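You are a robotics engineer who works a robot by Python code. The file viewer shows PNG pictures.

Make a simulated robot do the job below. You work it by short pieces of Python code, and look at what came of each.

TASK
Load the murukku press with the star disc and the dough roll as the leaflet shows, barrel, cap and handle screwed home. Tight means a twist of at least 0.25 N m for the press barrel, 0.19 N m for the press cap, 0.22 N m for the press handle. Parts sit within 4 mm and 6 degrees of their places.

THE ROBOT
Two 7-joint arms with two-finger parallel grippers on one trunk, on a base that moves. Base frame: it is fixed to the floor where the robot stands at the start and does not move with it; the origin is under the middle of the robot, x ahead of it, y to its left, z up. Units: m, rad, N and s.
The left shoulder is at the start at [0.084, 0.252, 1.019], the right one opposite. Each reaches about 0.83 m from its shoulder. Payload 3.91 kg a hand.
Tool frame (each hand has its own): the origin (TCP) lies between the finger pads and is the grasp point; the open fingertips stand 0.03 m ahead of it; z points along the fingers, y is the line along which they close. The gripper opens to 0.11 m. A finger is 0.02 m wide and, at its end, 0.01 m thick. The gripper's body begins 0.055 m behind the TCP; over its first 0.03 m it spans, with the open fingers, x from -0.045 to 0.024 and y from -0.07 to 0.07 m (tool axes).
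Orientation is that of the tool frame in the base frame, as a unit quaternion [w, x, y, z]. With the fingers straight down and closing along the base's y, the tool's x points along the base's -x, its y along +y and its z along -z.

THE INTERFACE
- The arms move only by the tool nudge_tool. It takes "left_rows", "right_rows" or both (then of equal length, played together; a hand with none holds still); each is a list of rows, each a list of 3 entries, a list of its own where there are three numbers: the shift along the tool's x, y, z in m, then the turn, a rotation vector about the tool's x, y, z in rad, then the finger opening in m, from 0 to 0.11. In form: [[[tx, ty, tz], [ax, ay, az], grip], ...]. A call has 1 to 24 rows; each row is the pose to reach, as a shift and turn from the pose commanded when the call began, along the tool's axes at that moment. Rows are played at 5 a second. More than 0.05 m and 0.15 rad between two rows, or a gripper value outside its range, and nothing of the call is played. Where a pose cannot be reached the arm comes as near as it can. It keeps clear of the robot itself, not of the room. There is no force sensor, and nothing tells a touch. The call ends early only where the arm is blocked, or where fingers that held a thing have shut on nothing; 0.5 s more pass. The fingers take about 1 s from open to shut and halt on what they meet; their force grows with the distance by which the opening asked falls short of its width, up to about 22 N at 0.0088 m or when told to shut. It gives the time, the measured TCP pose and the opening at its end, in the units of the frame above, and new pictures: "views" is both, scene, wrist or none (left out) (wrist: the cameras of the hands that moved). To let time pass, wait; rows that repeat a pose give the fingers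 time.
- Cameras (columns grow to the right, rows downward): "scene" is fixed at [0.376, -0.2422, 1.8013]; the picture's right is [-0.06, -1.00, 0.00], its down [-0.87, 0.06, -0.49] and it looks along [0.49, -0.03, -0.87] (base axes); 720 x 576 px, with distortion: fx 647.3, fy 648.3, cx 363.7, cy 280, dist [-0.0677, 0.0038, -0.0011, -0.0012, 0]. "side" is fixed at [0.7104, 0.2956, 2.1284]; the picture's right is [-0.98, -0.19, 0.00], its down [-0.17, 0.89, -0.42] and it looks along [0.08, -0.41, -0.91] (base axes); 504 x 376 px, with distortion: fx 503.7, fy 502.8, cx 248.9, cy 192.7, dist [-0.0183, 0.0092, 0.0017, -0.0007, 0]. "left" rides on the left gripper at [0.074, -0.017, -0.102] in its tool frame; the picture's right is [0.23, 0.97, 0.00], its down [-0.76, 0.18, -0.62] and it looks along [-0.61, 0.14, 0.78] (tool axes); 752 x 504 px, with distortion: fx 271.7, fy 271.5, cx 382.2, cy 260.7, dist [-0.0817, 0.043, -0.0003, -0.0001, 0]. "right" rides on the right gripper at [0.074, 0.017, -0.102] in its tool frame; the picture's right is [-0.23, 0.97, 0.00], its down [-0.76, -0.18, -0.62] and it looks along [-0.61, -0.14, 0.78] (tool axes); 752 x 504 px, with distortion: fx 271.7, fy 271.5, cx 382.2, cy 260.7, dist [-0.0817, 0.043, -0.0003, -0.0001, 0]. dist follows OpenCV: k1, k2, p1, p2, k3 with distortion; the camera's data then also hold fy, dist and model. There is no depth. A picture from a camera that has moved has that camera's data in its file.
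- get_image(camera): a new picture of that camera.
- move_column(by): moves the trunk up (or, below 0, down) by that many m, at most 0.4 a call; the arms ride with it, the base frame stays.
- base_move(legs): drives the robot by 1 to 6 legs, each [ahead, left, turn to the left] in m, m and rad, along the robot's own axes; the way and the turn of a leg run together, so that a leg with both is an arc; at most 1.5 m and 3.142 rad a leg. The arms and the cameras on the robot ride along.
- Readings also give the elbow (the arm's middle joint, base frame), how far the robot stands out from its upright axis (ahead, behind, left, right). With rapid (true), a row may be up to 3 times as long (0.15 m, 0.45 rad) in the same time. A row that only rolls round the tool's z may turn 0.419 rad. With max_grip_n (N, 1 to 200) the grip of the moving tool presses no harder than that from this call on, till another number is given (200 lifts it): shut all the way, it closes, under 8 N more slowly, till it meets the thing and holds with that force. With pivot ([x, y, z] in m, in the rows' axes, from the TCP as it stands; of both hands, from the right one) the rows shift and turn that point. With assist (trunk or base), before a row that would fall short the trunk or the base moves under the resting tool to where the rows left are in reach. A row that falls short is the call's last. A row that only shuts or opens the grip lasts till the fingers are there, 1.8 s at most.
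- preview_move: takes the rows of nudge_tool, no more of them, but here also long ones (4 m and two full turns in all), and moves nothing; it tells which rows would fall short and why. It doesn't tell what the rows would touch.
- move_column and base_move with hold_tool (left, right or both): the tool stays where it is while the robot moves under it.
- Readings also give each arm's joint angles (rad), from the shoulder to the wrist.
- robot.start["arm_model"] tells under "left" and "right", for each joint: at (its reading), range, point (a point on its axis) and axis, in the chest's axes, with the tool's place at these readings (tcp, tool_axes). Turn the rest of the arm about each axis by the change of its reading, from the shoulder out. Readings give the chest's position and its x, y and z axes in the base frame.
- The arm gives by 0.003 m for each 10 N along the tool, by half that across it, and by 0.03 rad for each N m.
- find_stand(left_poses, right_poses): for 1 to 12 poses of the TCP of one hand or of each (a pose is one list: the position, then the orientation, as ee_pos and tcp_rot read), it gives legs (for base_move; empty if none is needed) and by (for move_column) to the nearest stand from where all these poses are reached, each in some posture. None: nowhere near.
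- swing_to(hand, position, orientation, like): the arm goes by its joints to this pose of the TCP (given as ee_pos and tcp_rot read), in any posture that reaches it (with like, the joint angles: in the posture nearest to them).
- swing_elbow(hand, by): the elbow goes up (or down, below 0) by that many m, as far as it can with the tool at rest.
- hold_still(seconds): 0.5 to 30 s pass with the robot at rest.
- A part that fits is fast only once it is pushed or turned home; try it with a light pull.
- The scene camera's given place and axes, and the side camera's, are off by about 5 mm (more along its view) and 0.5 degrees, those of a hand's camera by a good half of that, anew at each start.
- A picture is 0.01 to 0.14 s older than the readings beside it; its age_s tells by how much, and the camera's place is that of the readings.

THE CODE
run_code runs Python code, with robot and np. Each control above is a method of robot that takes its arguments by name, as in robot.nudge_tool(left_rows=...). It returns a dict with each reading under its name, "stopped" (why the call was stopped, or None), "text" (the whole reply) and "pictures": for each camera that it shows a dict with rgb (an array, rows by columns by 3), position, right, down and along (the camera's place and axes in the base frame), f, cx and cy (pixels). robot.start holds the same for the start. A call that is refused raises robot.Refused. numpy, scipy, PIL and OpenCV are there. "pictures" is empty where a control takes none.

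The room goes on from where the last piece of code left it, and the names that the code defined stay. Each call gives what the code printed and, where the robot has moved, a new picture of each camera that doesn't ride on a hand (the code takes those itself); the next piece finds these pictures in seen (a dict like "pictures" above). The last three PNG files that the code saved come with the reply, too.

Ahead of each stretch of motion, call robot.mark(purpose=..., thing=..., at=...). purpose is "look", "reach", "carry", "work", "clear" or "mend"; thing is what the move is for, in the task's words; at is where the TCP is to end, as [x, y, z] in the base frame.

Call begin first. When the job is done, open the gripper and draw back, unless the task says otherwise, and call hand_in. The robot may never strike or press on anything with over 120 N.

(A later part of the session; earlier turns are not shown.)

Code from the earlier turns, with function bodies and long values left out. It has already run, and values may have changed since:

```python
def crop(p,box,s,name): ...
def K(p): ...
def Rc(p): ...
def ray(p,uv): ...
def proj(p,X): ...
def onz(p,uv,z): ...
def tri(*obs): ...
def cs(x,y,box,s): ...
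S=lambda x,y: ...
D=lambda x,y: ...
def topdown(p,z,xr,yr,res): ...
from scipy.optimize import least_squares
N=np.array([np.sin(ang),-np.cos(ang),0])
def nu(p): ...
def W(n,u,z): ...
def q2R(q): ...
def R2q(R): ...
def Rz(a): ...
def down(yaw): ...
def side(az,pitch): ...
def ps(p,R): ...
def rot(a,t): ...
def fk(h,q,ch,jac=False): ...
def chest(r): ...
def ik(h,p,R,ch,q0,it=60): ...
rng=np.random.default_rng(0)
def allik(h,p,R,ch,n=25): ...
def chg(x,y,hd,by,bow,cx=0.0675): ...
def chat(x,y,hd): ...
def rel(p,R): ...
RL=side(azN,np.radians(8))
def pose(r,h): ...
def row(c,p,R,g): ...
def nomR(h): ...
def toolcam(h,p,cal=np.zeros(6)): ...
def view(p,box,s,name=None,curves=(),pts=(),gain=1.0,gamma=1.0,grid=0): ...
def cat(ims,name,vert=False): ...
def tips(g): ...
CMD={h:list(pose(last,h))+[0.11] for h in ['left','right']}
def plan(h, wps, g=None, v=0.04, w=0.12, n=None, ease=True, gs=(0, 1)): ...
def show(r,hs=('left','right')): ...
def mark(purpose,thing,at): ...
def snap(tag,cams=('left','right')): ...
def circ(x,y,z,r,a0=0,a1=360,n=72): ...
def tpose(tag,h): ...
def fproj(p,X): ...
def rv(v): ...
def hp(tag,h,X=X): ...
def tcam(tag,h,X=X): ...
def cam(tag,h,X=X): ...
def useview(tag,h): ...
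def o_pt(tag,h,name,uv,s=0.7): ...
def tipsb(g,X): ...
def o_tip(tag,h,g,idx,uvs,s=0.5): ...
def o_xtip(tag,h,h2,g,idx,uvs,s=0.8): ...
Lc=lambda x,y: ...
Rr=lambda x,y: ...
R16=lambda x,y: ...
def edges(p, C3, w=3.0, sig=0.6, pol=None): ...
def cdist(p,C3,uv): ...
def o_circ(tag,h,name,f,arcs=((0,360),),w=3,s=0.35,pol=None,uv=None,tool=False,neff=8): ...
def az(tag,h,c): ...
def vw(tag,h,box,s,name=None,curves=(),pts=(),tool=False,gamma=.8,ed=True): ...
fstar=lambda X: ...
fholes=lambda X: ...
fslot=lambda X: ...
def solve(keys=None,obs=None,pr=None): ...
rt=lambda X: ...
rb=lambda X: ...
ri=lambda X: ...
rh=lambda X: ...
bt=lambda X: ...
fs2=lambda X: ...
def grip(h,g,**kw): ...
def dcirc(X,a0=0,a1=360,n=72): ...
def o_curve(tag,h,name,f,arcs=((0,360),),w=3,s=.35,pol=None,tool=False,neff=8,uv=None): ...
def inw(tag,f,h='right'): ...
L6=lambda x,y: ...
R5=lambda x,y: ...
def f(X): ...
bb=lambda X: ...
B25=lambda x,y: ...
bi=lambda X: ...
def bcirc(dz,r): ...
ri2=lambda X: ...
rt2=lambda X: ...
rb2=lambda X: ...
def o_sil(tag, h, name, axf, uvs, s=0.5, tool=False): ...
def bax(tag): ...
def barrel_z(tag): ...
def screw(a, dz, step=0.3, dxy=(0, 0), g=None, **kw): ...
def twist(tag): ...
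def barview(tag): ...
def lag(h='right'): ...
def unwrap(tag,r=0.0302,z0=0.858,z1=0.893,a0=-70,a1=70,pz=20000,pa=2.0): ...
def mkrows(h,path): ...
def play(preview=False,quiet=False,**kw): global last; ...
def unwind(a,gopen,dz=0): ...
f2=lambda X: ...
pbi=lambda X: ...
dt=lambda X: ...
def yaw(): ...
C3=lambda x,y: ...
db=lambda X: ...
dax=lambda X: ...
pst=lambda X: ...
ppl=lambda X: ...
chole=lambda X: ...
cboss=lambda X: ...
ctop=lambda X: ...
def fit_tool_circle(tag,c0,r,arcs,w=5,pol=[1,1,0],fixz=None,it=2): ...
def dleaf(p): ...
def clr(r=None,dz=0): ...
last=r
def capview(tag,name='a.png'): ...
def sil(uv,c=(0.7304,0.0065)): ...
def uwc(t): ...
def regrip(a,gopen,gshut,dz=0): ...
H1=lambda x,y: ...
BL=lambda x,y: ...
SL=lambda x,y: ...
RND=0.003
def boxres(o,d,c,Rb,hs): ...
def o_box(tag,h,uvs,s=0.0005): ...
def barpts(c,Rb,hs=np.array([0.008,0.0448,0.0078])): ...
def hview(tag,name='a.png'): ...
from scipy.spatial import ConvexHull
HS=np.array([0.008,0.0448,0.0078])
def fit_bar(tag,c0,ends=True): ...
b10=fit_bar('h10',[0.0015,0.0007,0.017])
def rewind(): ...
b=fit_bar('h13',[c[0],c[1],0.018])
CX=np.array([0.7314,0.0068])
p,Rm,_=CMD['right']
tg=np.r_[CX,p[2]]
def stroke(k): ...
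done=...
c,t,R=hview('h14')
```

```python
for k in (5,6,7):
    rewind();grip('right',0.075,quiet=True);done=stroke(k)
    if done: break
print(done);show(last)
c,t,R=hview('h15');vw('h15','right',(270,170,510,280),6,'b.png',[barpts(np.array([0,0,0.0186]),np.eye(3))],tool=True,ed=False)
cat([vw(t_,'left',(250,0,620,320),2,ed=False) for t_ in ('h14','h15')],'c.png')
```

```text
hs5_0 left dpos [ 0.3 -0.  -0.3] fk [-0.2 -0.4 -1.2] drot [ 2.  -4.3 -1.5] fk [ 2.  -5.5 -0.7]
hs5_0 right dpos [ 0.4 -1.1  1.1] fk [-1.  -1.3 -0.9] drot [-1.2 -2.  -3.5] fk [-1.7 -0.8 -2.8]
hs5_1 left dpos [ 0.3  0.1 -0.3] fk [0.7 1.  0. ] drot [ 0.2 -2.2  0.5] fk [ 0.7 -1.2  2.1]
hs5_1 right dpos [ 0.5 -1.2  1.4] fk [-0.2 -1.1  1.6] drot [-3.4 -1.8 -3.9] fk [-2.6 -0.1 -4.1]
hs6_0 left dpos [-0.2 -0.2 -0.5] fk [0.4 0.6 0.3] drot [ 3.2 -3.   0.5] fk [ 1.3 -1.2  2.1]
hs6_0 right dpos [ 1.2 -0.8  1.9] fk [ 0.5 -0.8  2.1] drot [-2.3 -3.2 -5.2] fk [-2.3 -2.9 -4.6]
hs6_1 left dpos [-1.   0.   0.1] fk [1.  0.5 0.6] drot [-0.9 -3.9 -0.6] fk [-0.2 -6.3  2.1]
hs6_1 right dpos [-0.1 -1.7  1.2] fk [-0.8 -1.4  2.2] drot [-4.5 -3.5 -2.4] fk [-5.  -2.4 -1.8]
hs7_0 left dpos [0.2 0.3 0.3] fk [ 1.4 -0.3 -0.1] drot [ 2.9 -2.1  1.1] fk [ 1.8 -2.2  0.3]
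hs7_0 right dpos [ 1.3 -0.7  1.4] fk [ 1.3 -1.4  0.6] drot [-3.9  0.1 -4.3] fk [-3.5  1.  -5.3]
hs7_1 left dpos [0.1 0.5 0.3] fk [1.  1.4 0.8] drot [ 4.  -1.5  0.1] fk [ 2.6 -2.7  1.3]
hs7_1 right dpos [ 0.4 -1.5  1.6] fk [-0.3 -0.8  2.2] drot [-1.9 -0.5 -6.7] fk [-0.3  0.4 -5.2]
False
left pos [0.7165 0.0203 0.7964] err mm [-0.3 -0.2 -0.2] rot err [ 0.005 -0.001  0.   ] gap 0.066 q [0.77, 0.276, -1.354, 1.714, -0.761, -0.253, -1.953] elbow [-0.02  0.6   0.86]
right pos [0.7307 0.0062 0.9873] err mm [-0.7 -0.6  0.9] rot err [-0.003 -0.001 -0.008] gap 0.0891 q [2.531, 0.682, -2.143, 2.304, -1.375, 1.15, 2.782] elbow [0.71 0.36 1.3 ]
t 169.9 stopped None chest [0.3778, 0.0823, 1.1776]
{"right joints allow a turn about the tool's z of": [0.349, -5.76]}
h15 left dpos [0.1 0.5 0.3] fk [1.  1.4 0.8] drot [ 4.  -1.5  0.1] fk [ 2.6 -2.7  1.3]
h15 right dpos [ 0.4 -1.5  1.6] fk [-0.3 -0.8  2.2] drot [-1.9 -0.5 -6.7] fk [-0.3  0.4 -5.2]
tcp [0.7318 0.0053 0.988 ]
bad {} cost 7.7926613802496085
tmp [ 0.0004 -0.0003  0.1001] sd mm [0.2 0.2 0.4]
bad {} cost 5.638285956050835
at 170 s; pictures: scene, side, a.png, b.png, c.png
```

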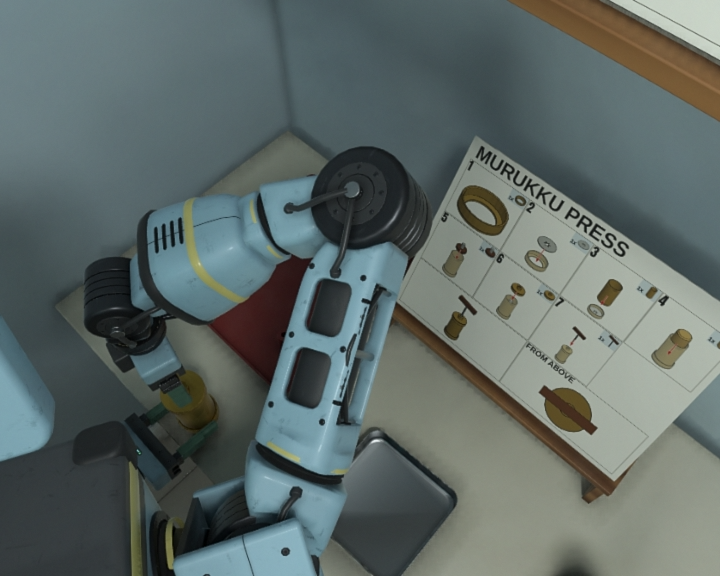

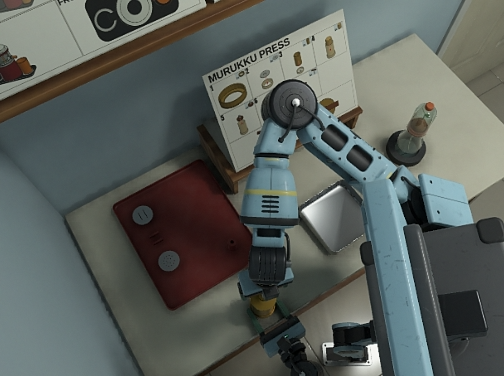

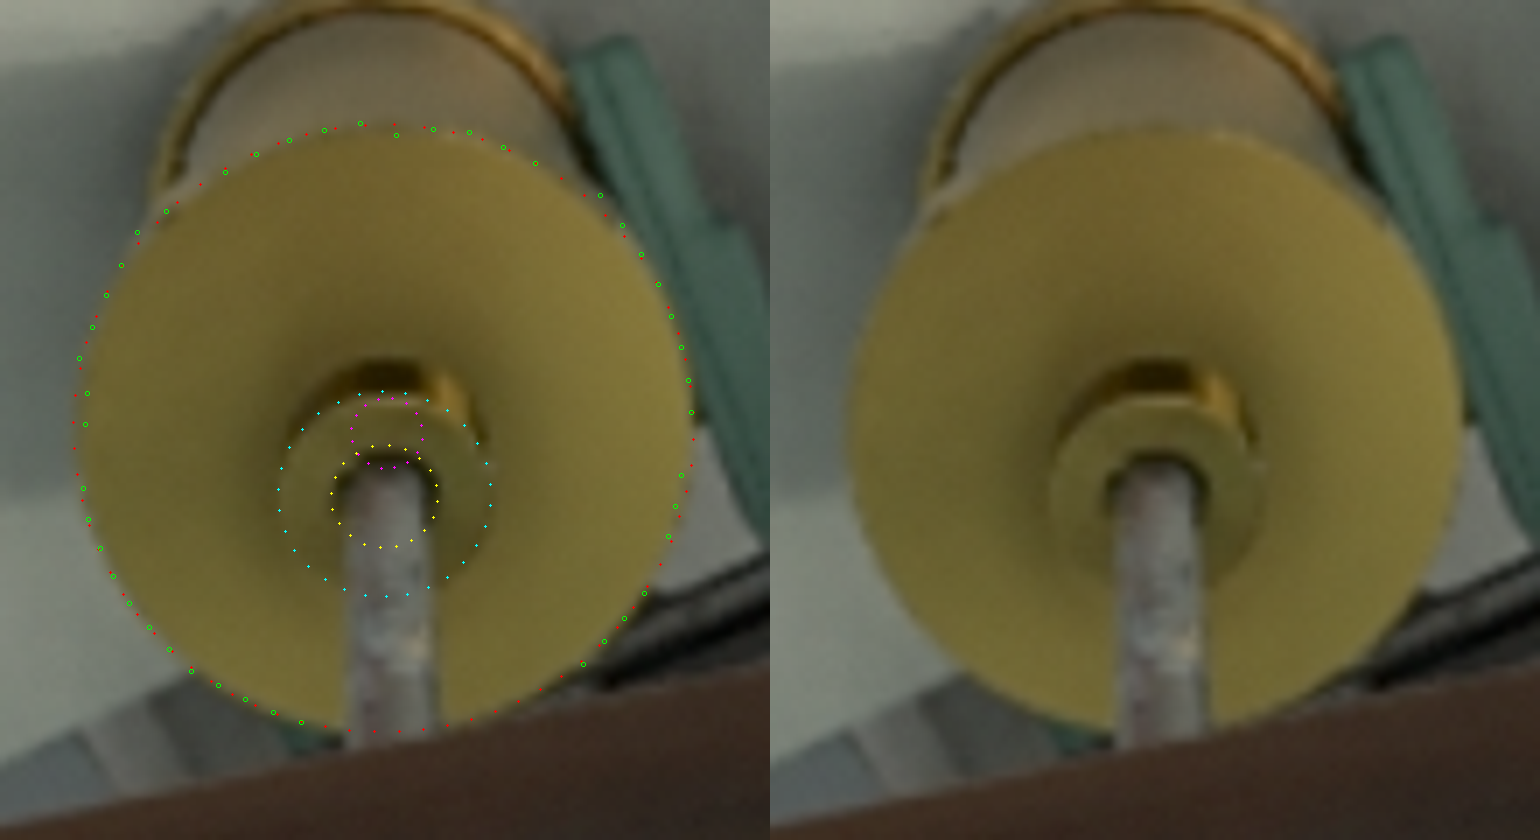

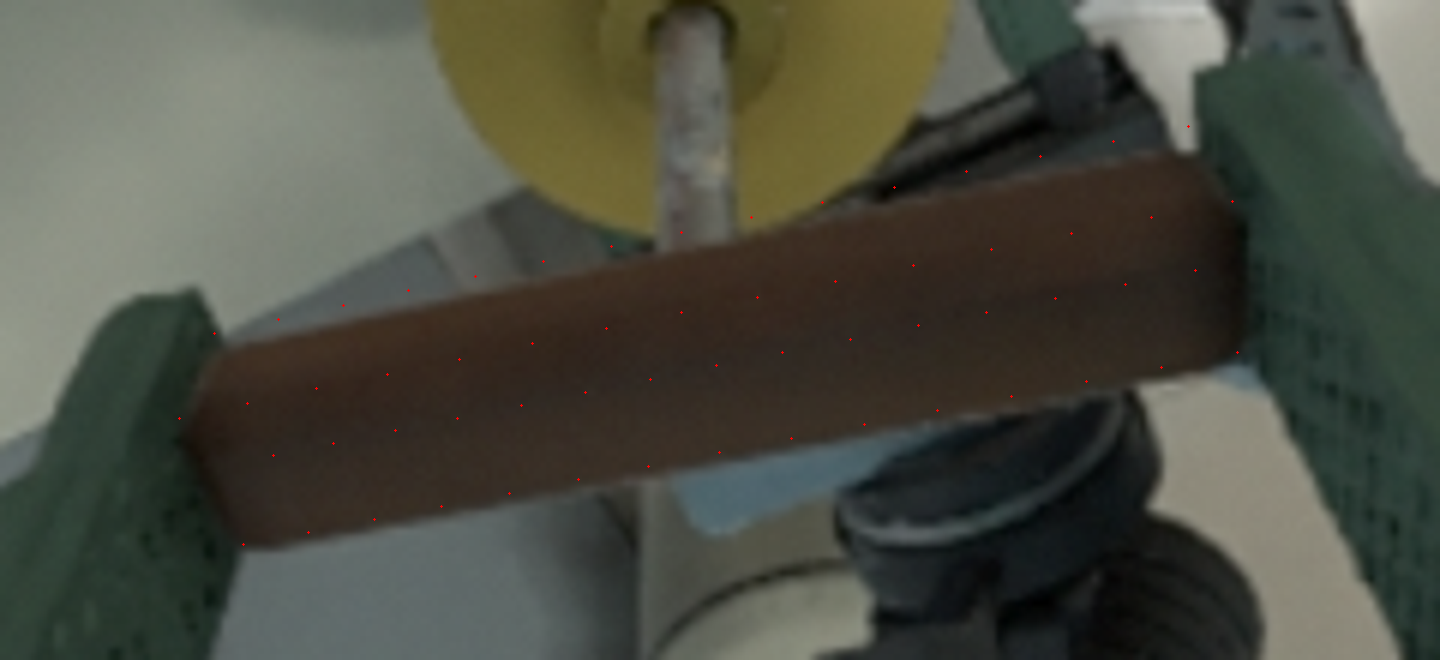

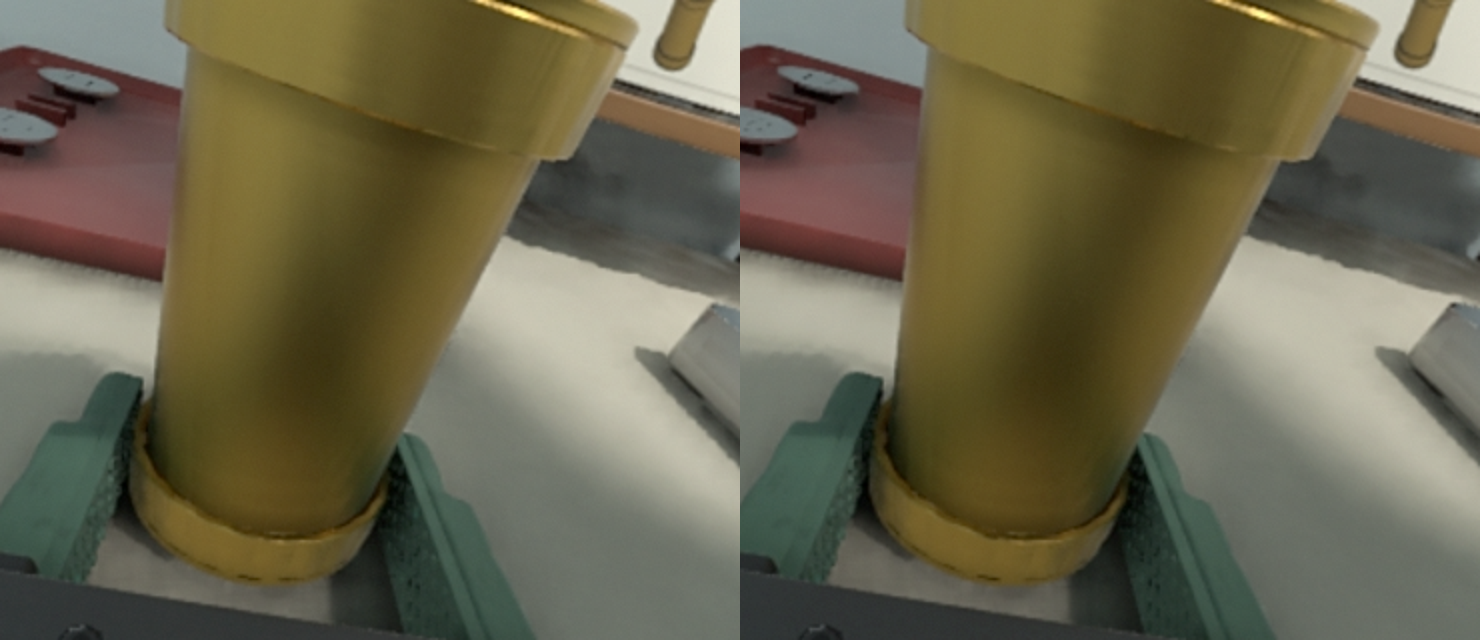

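```python
rewind();grip('right',0.075,quiet=True)
for i,a in enumerate([0.7,0.4,0.4,0.5,0.55,np.pi-2.55]):
    screw(a,a*0.0006,step=0.24,quiet=True);tag='hs8_%d'%i;snap(tag);twist(tag);print(last['right_finger_gap'])
    done=lag('left')<-0.006
    if done: break
print(done);show(last)
c,t,R=hview('h16');vw('h16','right',(270,170,510,280),6,'b.png',[barpts(np.array([0,0,0.0186]),np.eye(3))],tool=True,ed=False)
cat([vw(t_,'left',(250,0,620,320),2,ed=False) for t_ in ('h15','h16')],'c.png')
```

```text
hs8_0 left dpos [0.4 0.3 0.3] fk [0.5 0.7 1.1] drot [ 2.4 -1.3  2.2] fk [-0.7 -0.6 -0.1]
hs8_0 right dpos [0.8 0.2 1.2] fk [0.7 0.6 1.9] drot [ 3.1  0.6 -3.9] fk [ 3.1  2.6 -5.8]
0.0893
hs8_1 left dpos [-0.  -0.  -0.5] fk [-0.2 -0.4  0.3] drot [ 2.5 -2.1 -5.9] fk [-0.3 -2.4 -5.8]
hs8_1 right dpos [ 0.5 -0.1  1.7] fk [-0.7 -1.   1.3] drot [ 2.8 -0.7  1.4] fk [ 4.1 -0.1  1.5]
0.0893
True
left pos [0.7168 0.0201 0.7964] err mm [ 0.  -0.4 -0.2] rot err [ 0.002 -0.003 -0.007] gap 0.066 q [0.77, 0.274, -1.354, 1.71, -0.761, -0.244, -1.951] elbow [-0.02  0.6   0.86]
right pos [0.7306 0.0065 0.9869] err mm [-0.8 -0.3  1.2] rot err [ 0.003 -0.001  0.002] gap 0.0893 q [2.431, 0.726, -2.037, 2.304, -1.419, 1.234, 0.75] elbow [0.72 0.36 1.27]
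t 175.2 stopped None chest [0.3768, 0.0818, 1.1772]
{"right joints allow a turn about the tool's z of": [2.269, -3.665]}
h16 left dpos [-0.  -0.  -0.5] fk [-0.2 -0.4  0.3] drot [ 2.5 -2.1 -5.9] fk [-0.3 -2.4 -5.8]
h16 right dpos [ 0.5 -0.1  1.7] fk [-0.7 -1.   1.3] drot [ 2.8 -0.7  1.4] fk [ 4.1 -0.1  1.5]
tcp [0.7319 0.0067 0.9874]
bad {} cost 5.850906256174716
tmp [-0.0008 -0.      0.1001] sd mm [0.2 0.2 0.5]
bad {} cost 5.383003394326877
at 175 s; pictures: scene, side, a.png, b.png, c.png
```

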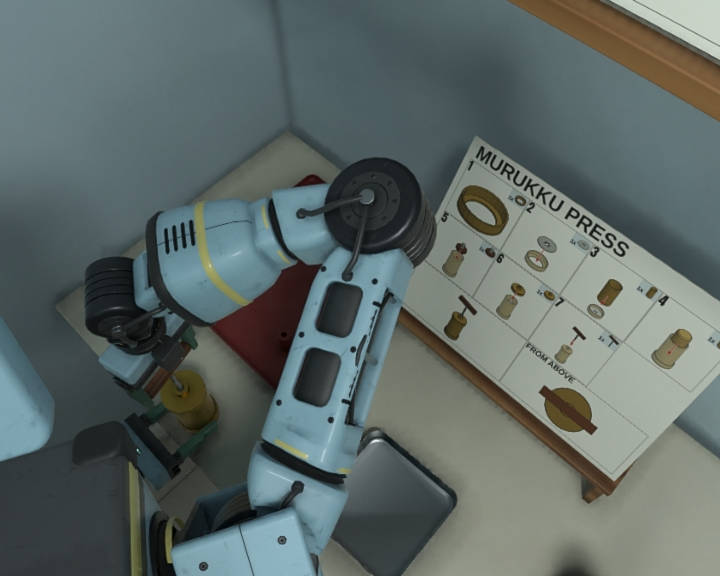

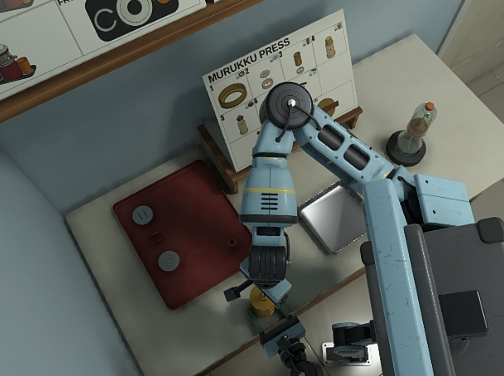

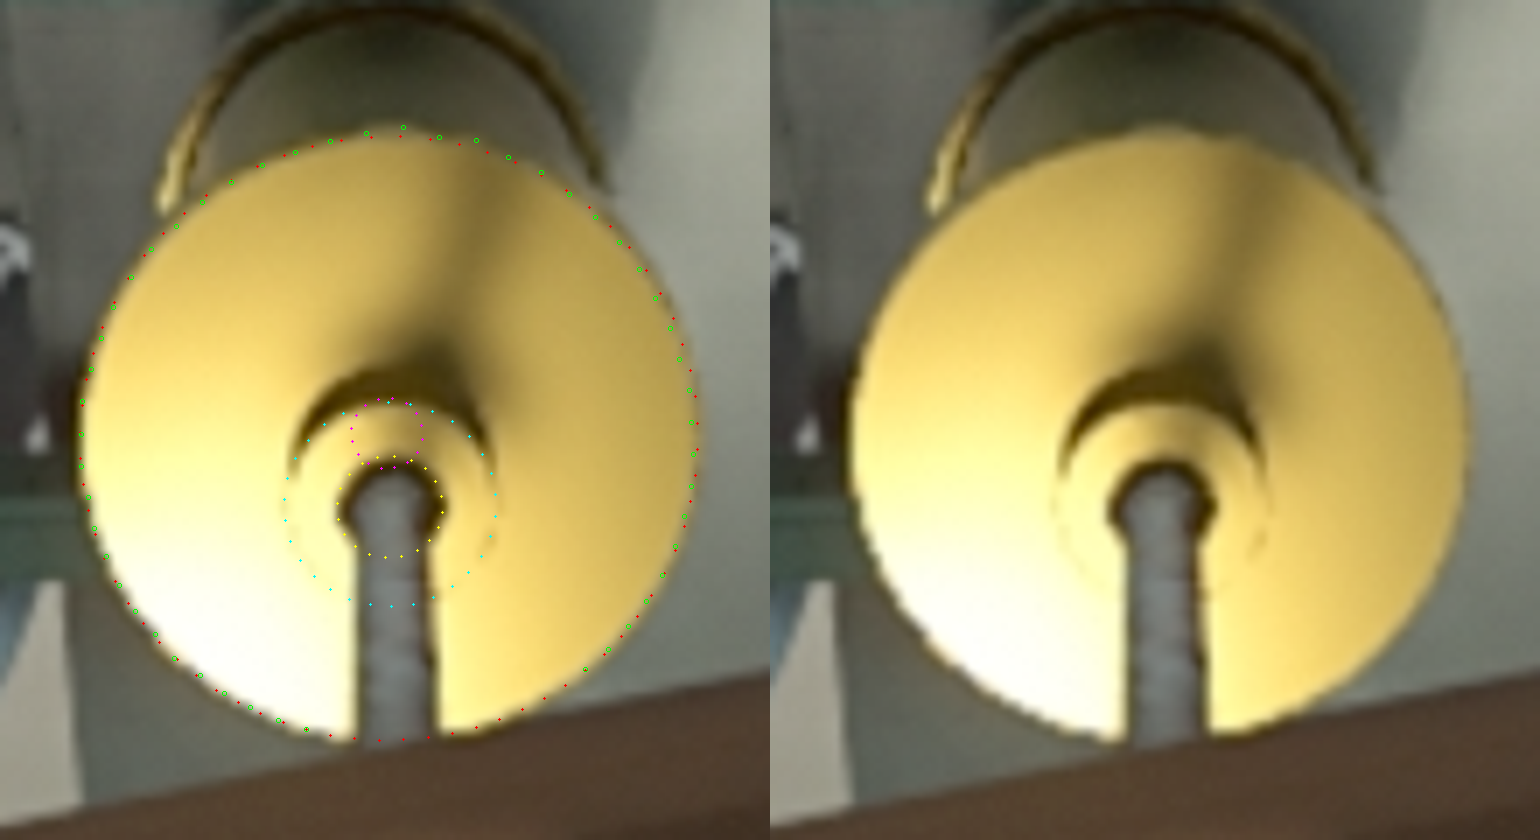

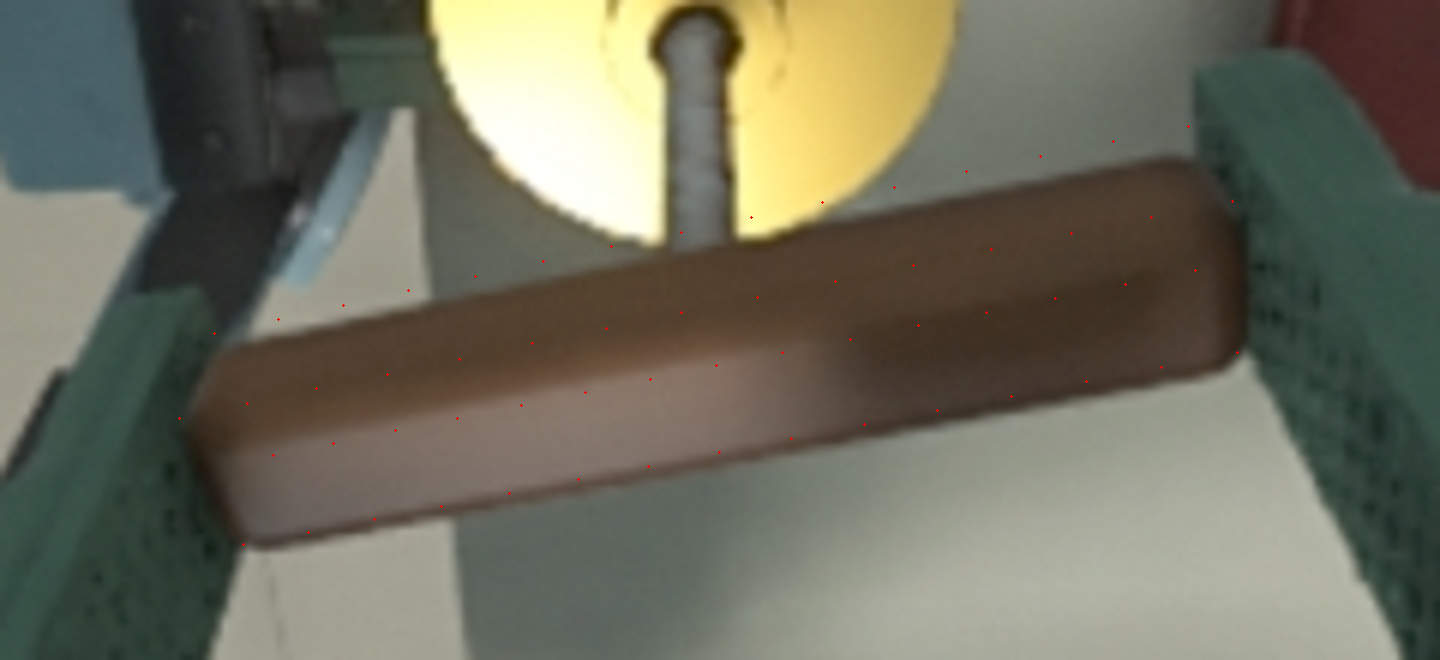

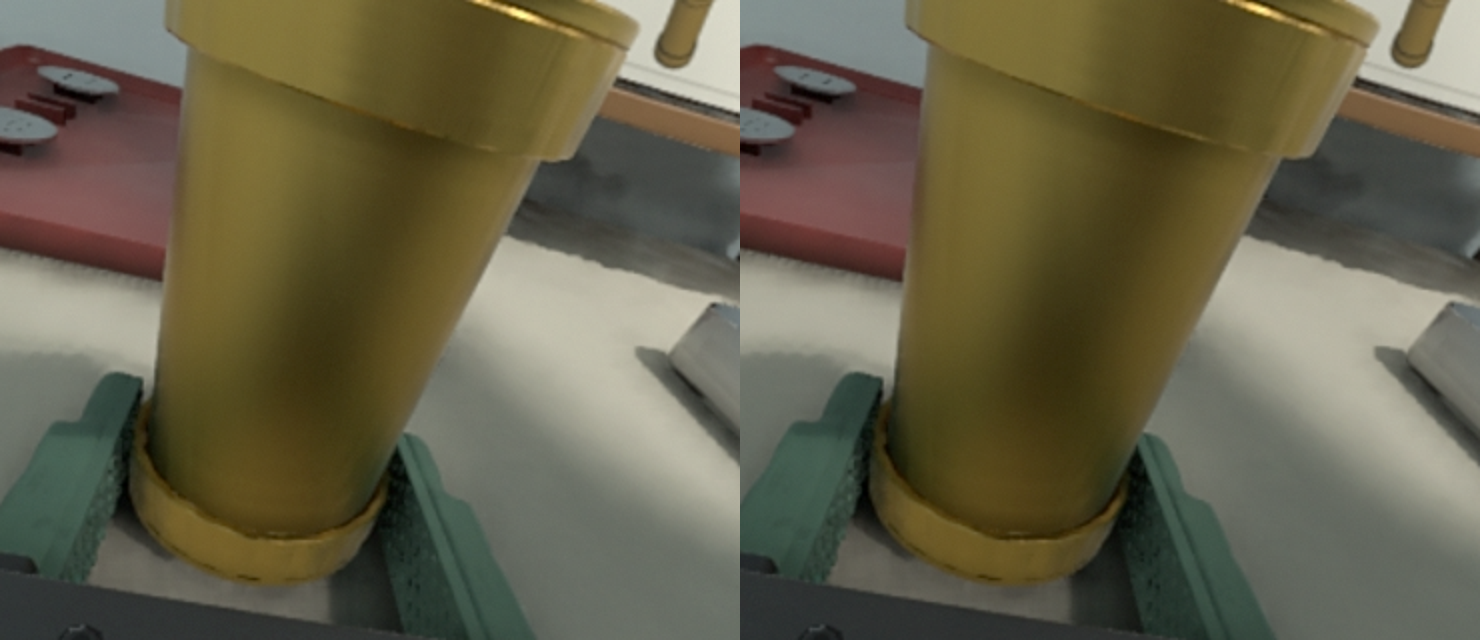

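```python
for i in range(4):
    screw(0.15,0.00005,step=0.075,quiet=True);tag='hs9_%d'%i;snap(tag);twist(tag);b=fit_bar(tag,[-0.001,0,0.0186]);print(last['right_finger_gap'],b)
    if lag('left')<-0.0115 or abs(b[3])>0.04: break
vw(tag,'right',(270,120,510,280),6,'b.png',[barpts(np.array([0,0,0.0186]),np.eye(3))],tool=True,ed=False)
cat([vw(t_,'left',(250,0,620,320),2,ed=False) for t_ in ('h16',tag)],'c.png')
```

```text
hs9_0 left dpos [-0.3  0.3 -0.4] fk [0.  0.1 0. ] drot [ 2.5 -3.6 -8.7] fk [ 2.5 -4.1 -7.9]
hs9_0 right dpos [-0.1 -0.4  2.2] fk [-1.  -0.9  1.8] drot [ 3.  -4.   5.8] fk [ 4.3 -3.8  7.1]
0.0893 [-0.0032 -0.0004  0.0211  0.0093]
hs9_1 left dpos [-0.3  0.2 -0.6] fk [-0.5  0.3 -0.4] drot [  2.   -3.1 -11.7] fk [  3.   -3.8 -12.5]
hs9_1 right dpos [-0.3 -0.6  1.8] fk [-1.1 -1.1  1.5] drot [ 3.3 -3.3 15.2] fk [ 3.6 -3.4 13.8]
0.0893 [-0.0032 -0.0013  0.021   0.01  ]
hs9_2 left dpos [-0.1  0.2 -0.4] fk [-0.7 -0.2 -0.1] drot [  3.5  -1.5 -15.2] fk [  1.7  -1.  -14.1]
hs9_2 right dpos [ 0.2 -1.1  1.8] fk [-1.2 -1.2  1.6] drot [ 2.9 -1.7 18.3] fk [ 2.7 -2.2 19.8]
0.0893 [-0.0021 -0.0004  0.0193  0.0124]
at 177 s; pictures: scene, side, b.png, c.png
```

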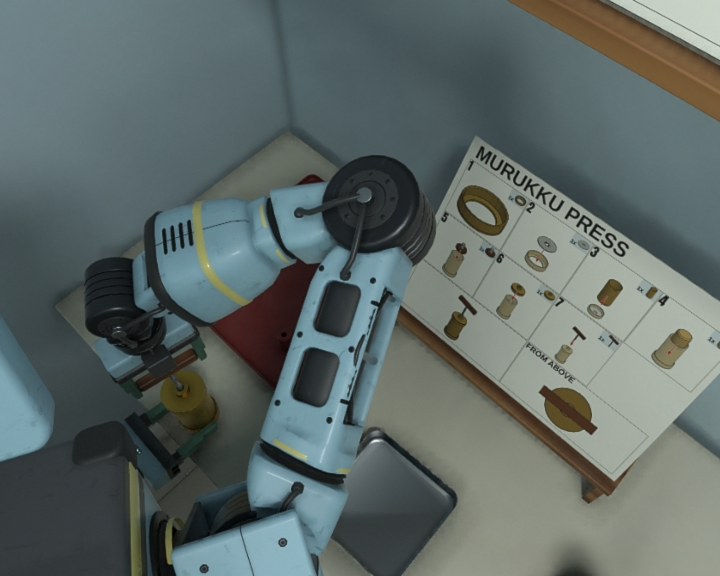

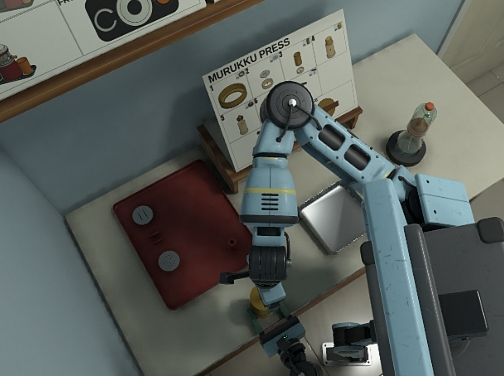

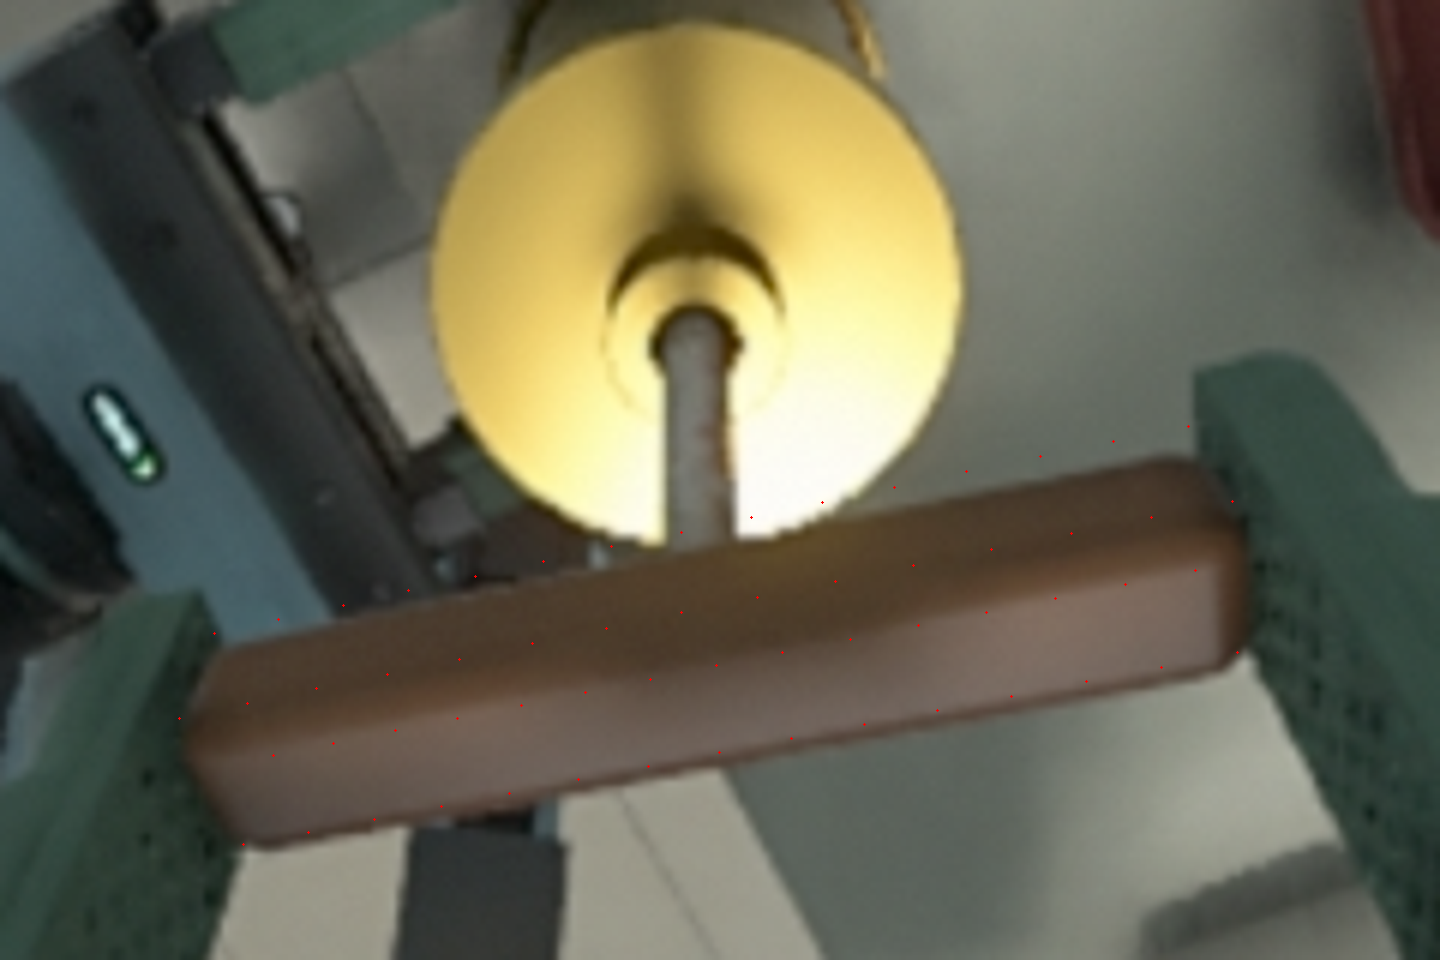

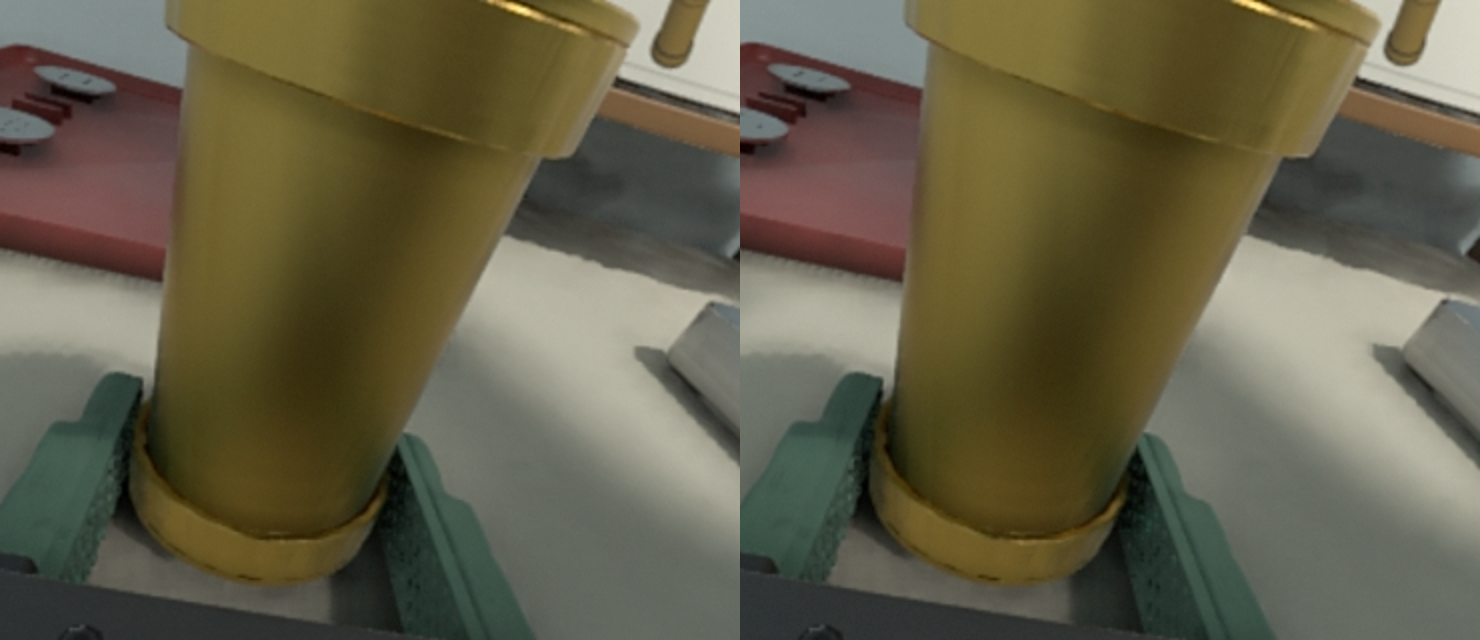

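```python
p,Rm,_=CMD['right'];mark('clear','press handle',p+[0,0,0.085])
grip('right',0.11,quiet=True)
pl=CMD['left'][0]
mark('clear','murukku press',p+[0,0,0.085])
a=plan('right',[(p+[0,0,0.085],Rm)],n=7)
CMD['left'][2]=0.10
b_=[(pl,RL,0.10)]*4+plan('left',[(pl-0.045*N+[0,0,0.006],RL),(pl-0.10*N+[0,0,0.04],RL)],v=0.025)
play(right=a,left=b_)
o=snap('end',('left','right','scene','side'))
vw('end','left',(0,0,752,330),1.8,'a.png');vw('end','right',(200,50,560,300),3,'b.png')
cat([cat([vw(t_,'scene',(100,130,640,576),1.3,ed=False) for t_ in ('start','end')],None),cat([vw(t_,'side',(60,0,480,340),1.67,ed=False) for t_ in ('start','end')],None)],'c.png',True)
```

```text
left pos [0.6491 0.0948 0.837 ] err mm [-0.2  0.4  0.4] rot err [ 0.003 -0.     0.002] gap 0.0998 q [0.724, 0.579, -1.388, 2.087, -0.738, -0.34, -1.97] elbow [-0.11  0.62  0.89]
right pos [0.7308 0.0057 1.0723] err mm [-0.6 -1.1  1.7] rot err [ 0.002 -0.001 -0.001] gap 0.1099 q [2.602, 0.749, -1.932, 2.26, -1.171, 1.36, 1.115] elbow [0.71 0.34 1.31]
t 180.4 stopped None chest [0.3775, 0.0831, 1.178]
{"left joints allow a turn about the tool's z of": [1.92, -4.538], "right joints allow a turn about the tool's z of": [2.094, -4.189]}
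at 180 s; pictures: scene, side, a.png, b.png, c.png
```

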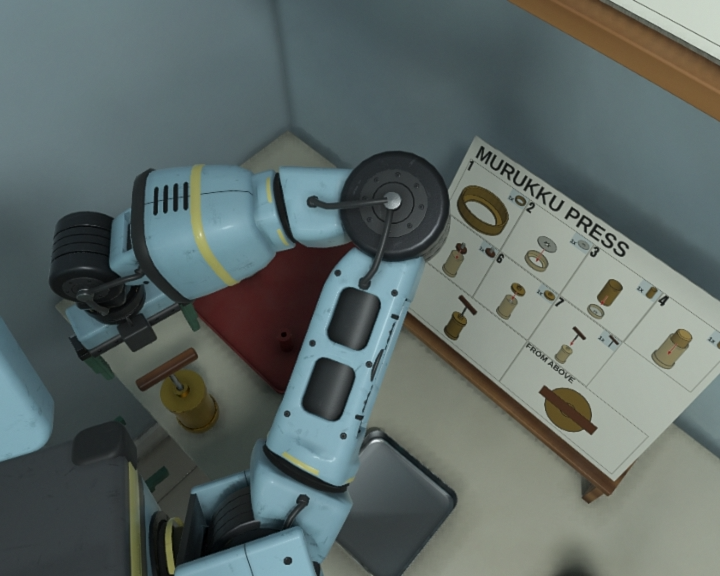

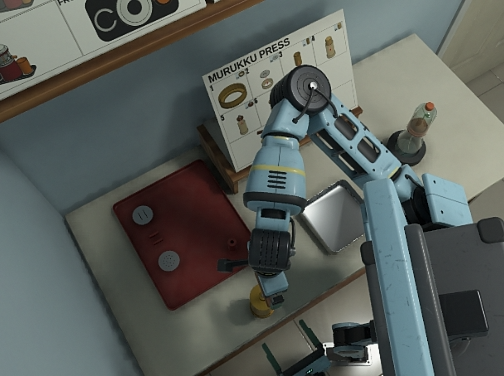

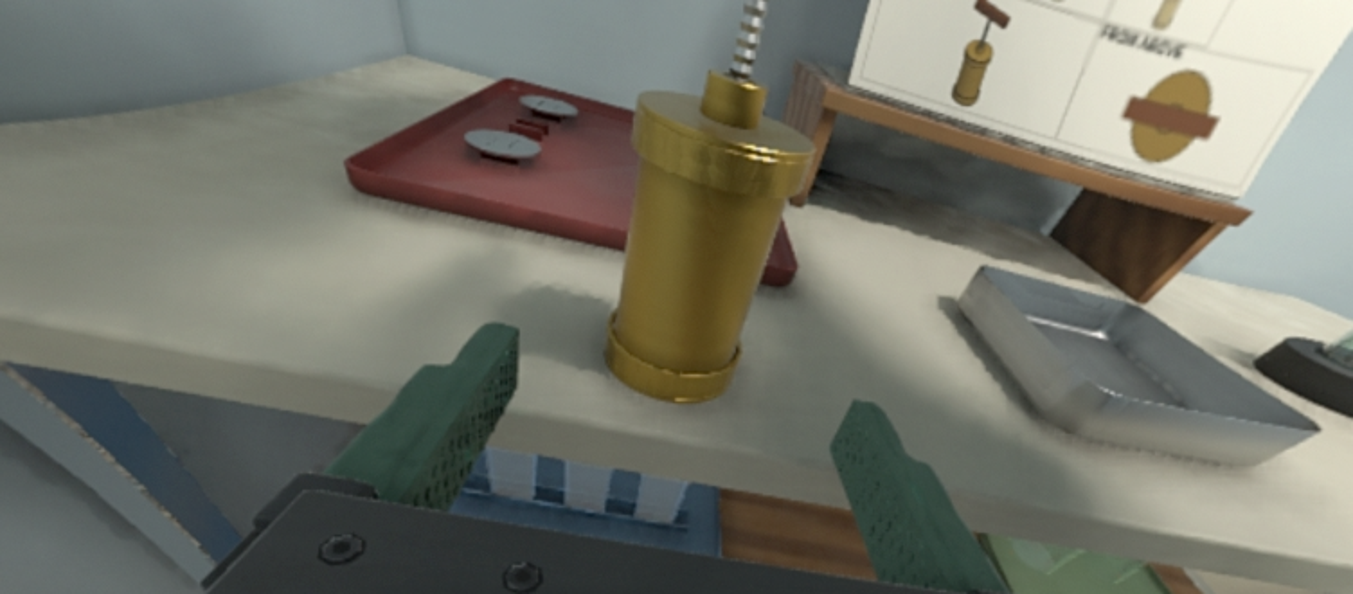

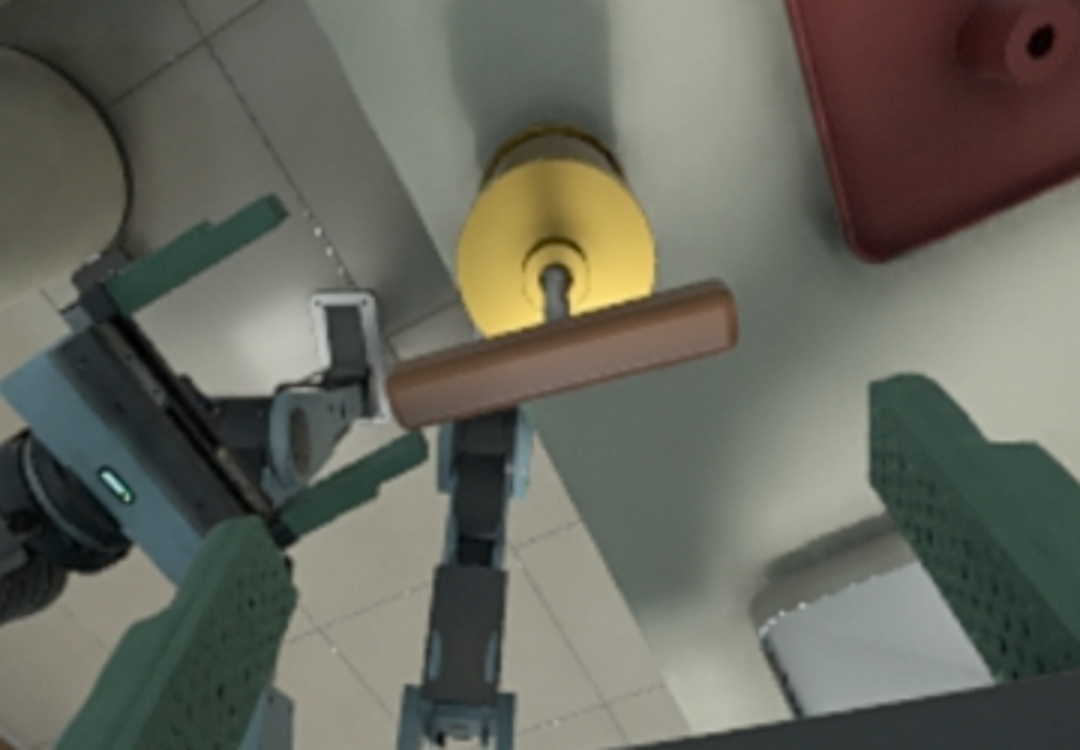

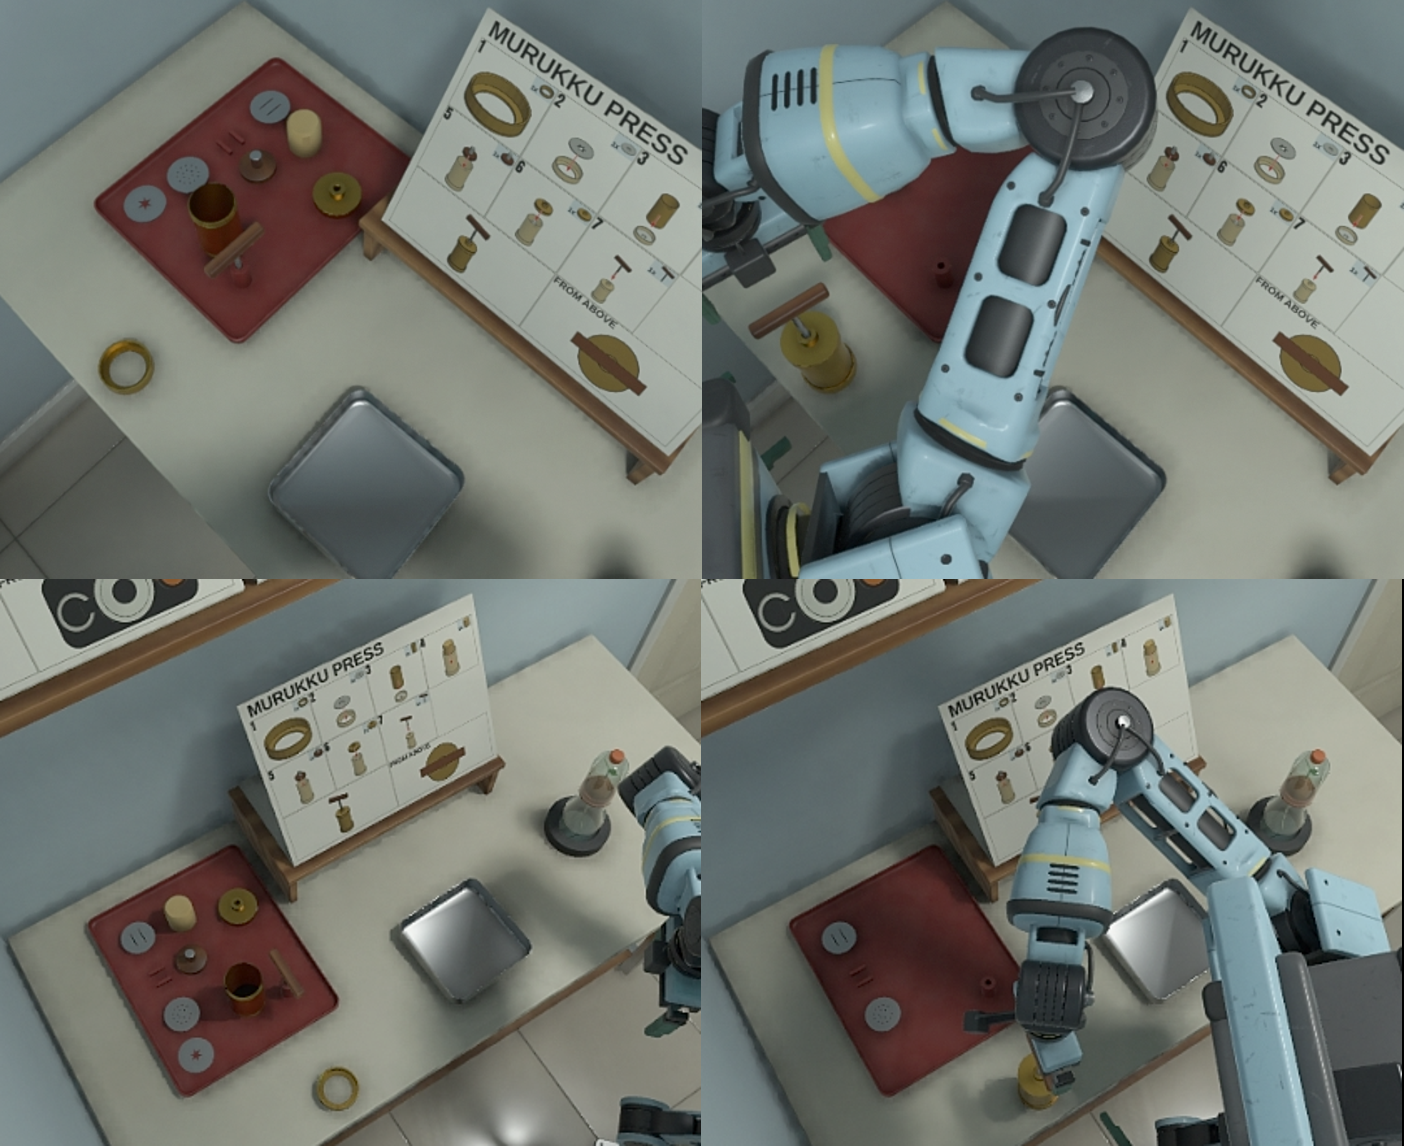

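Request:
hand_in()

```text
Handed in.
```

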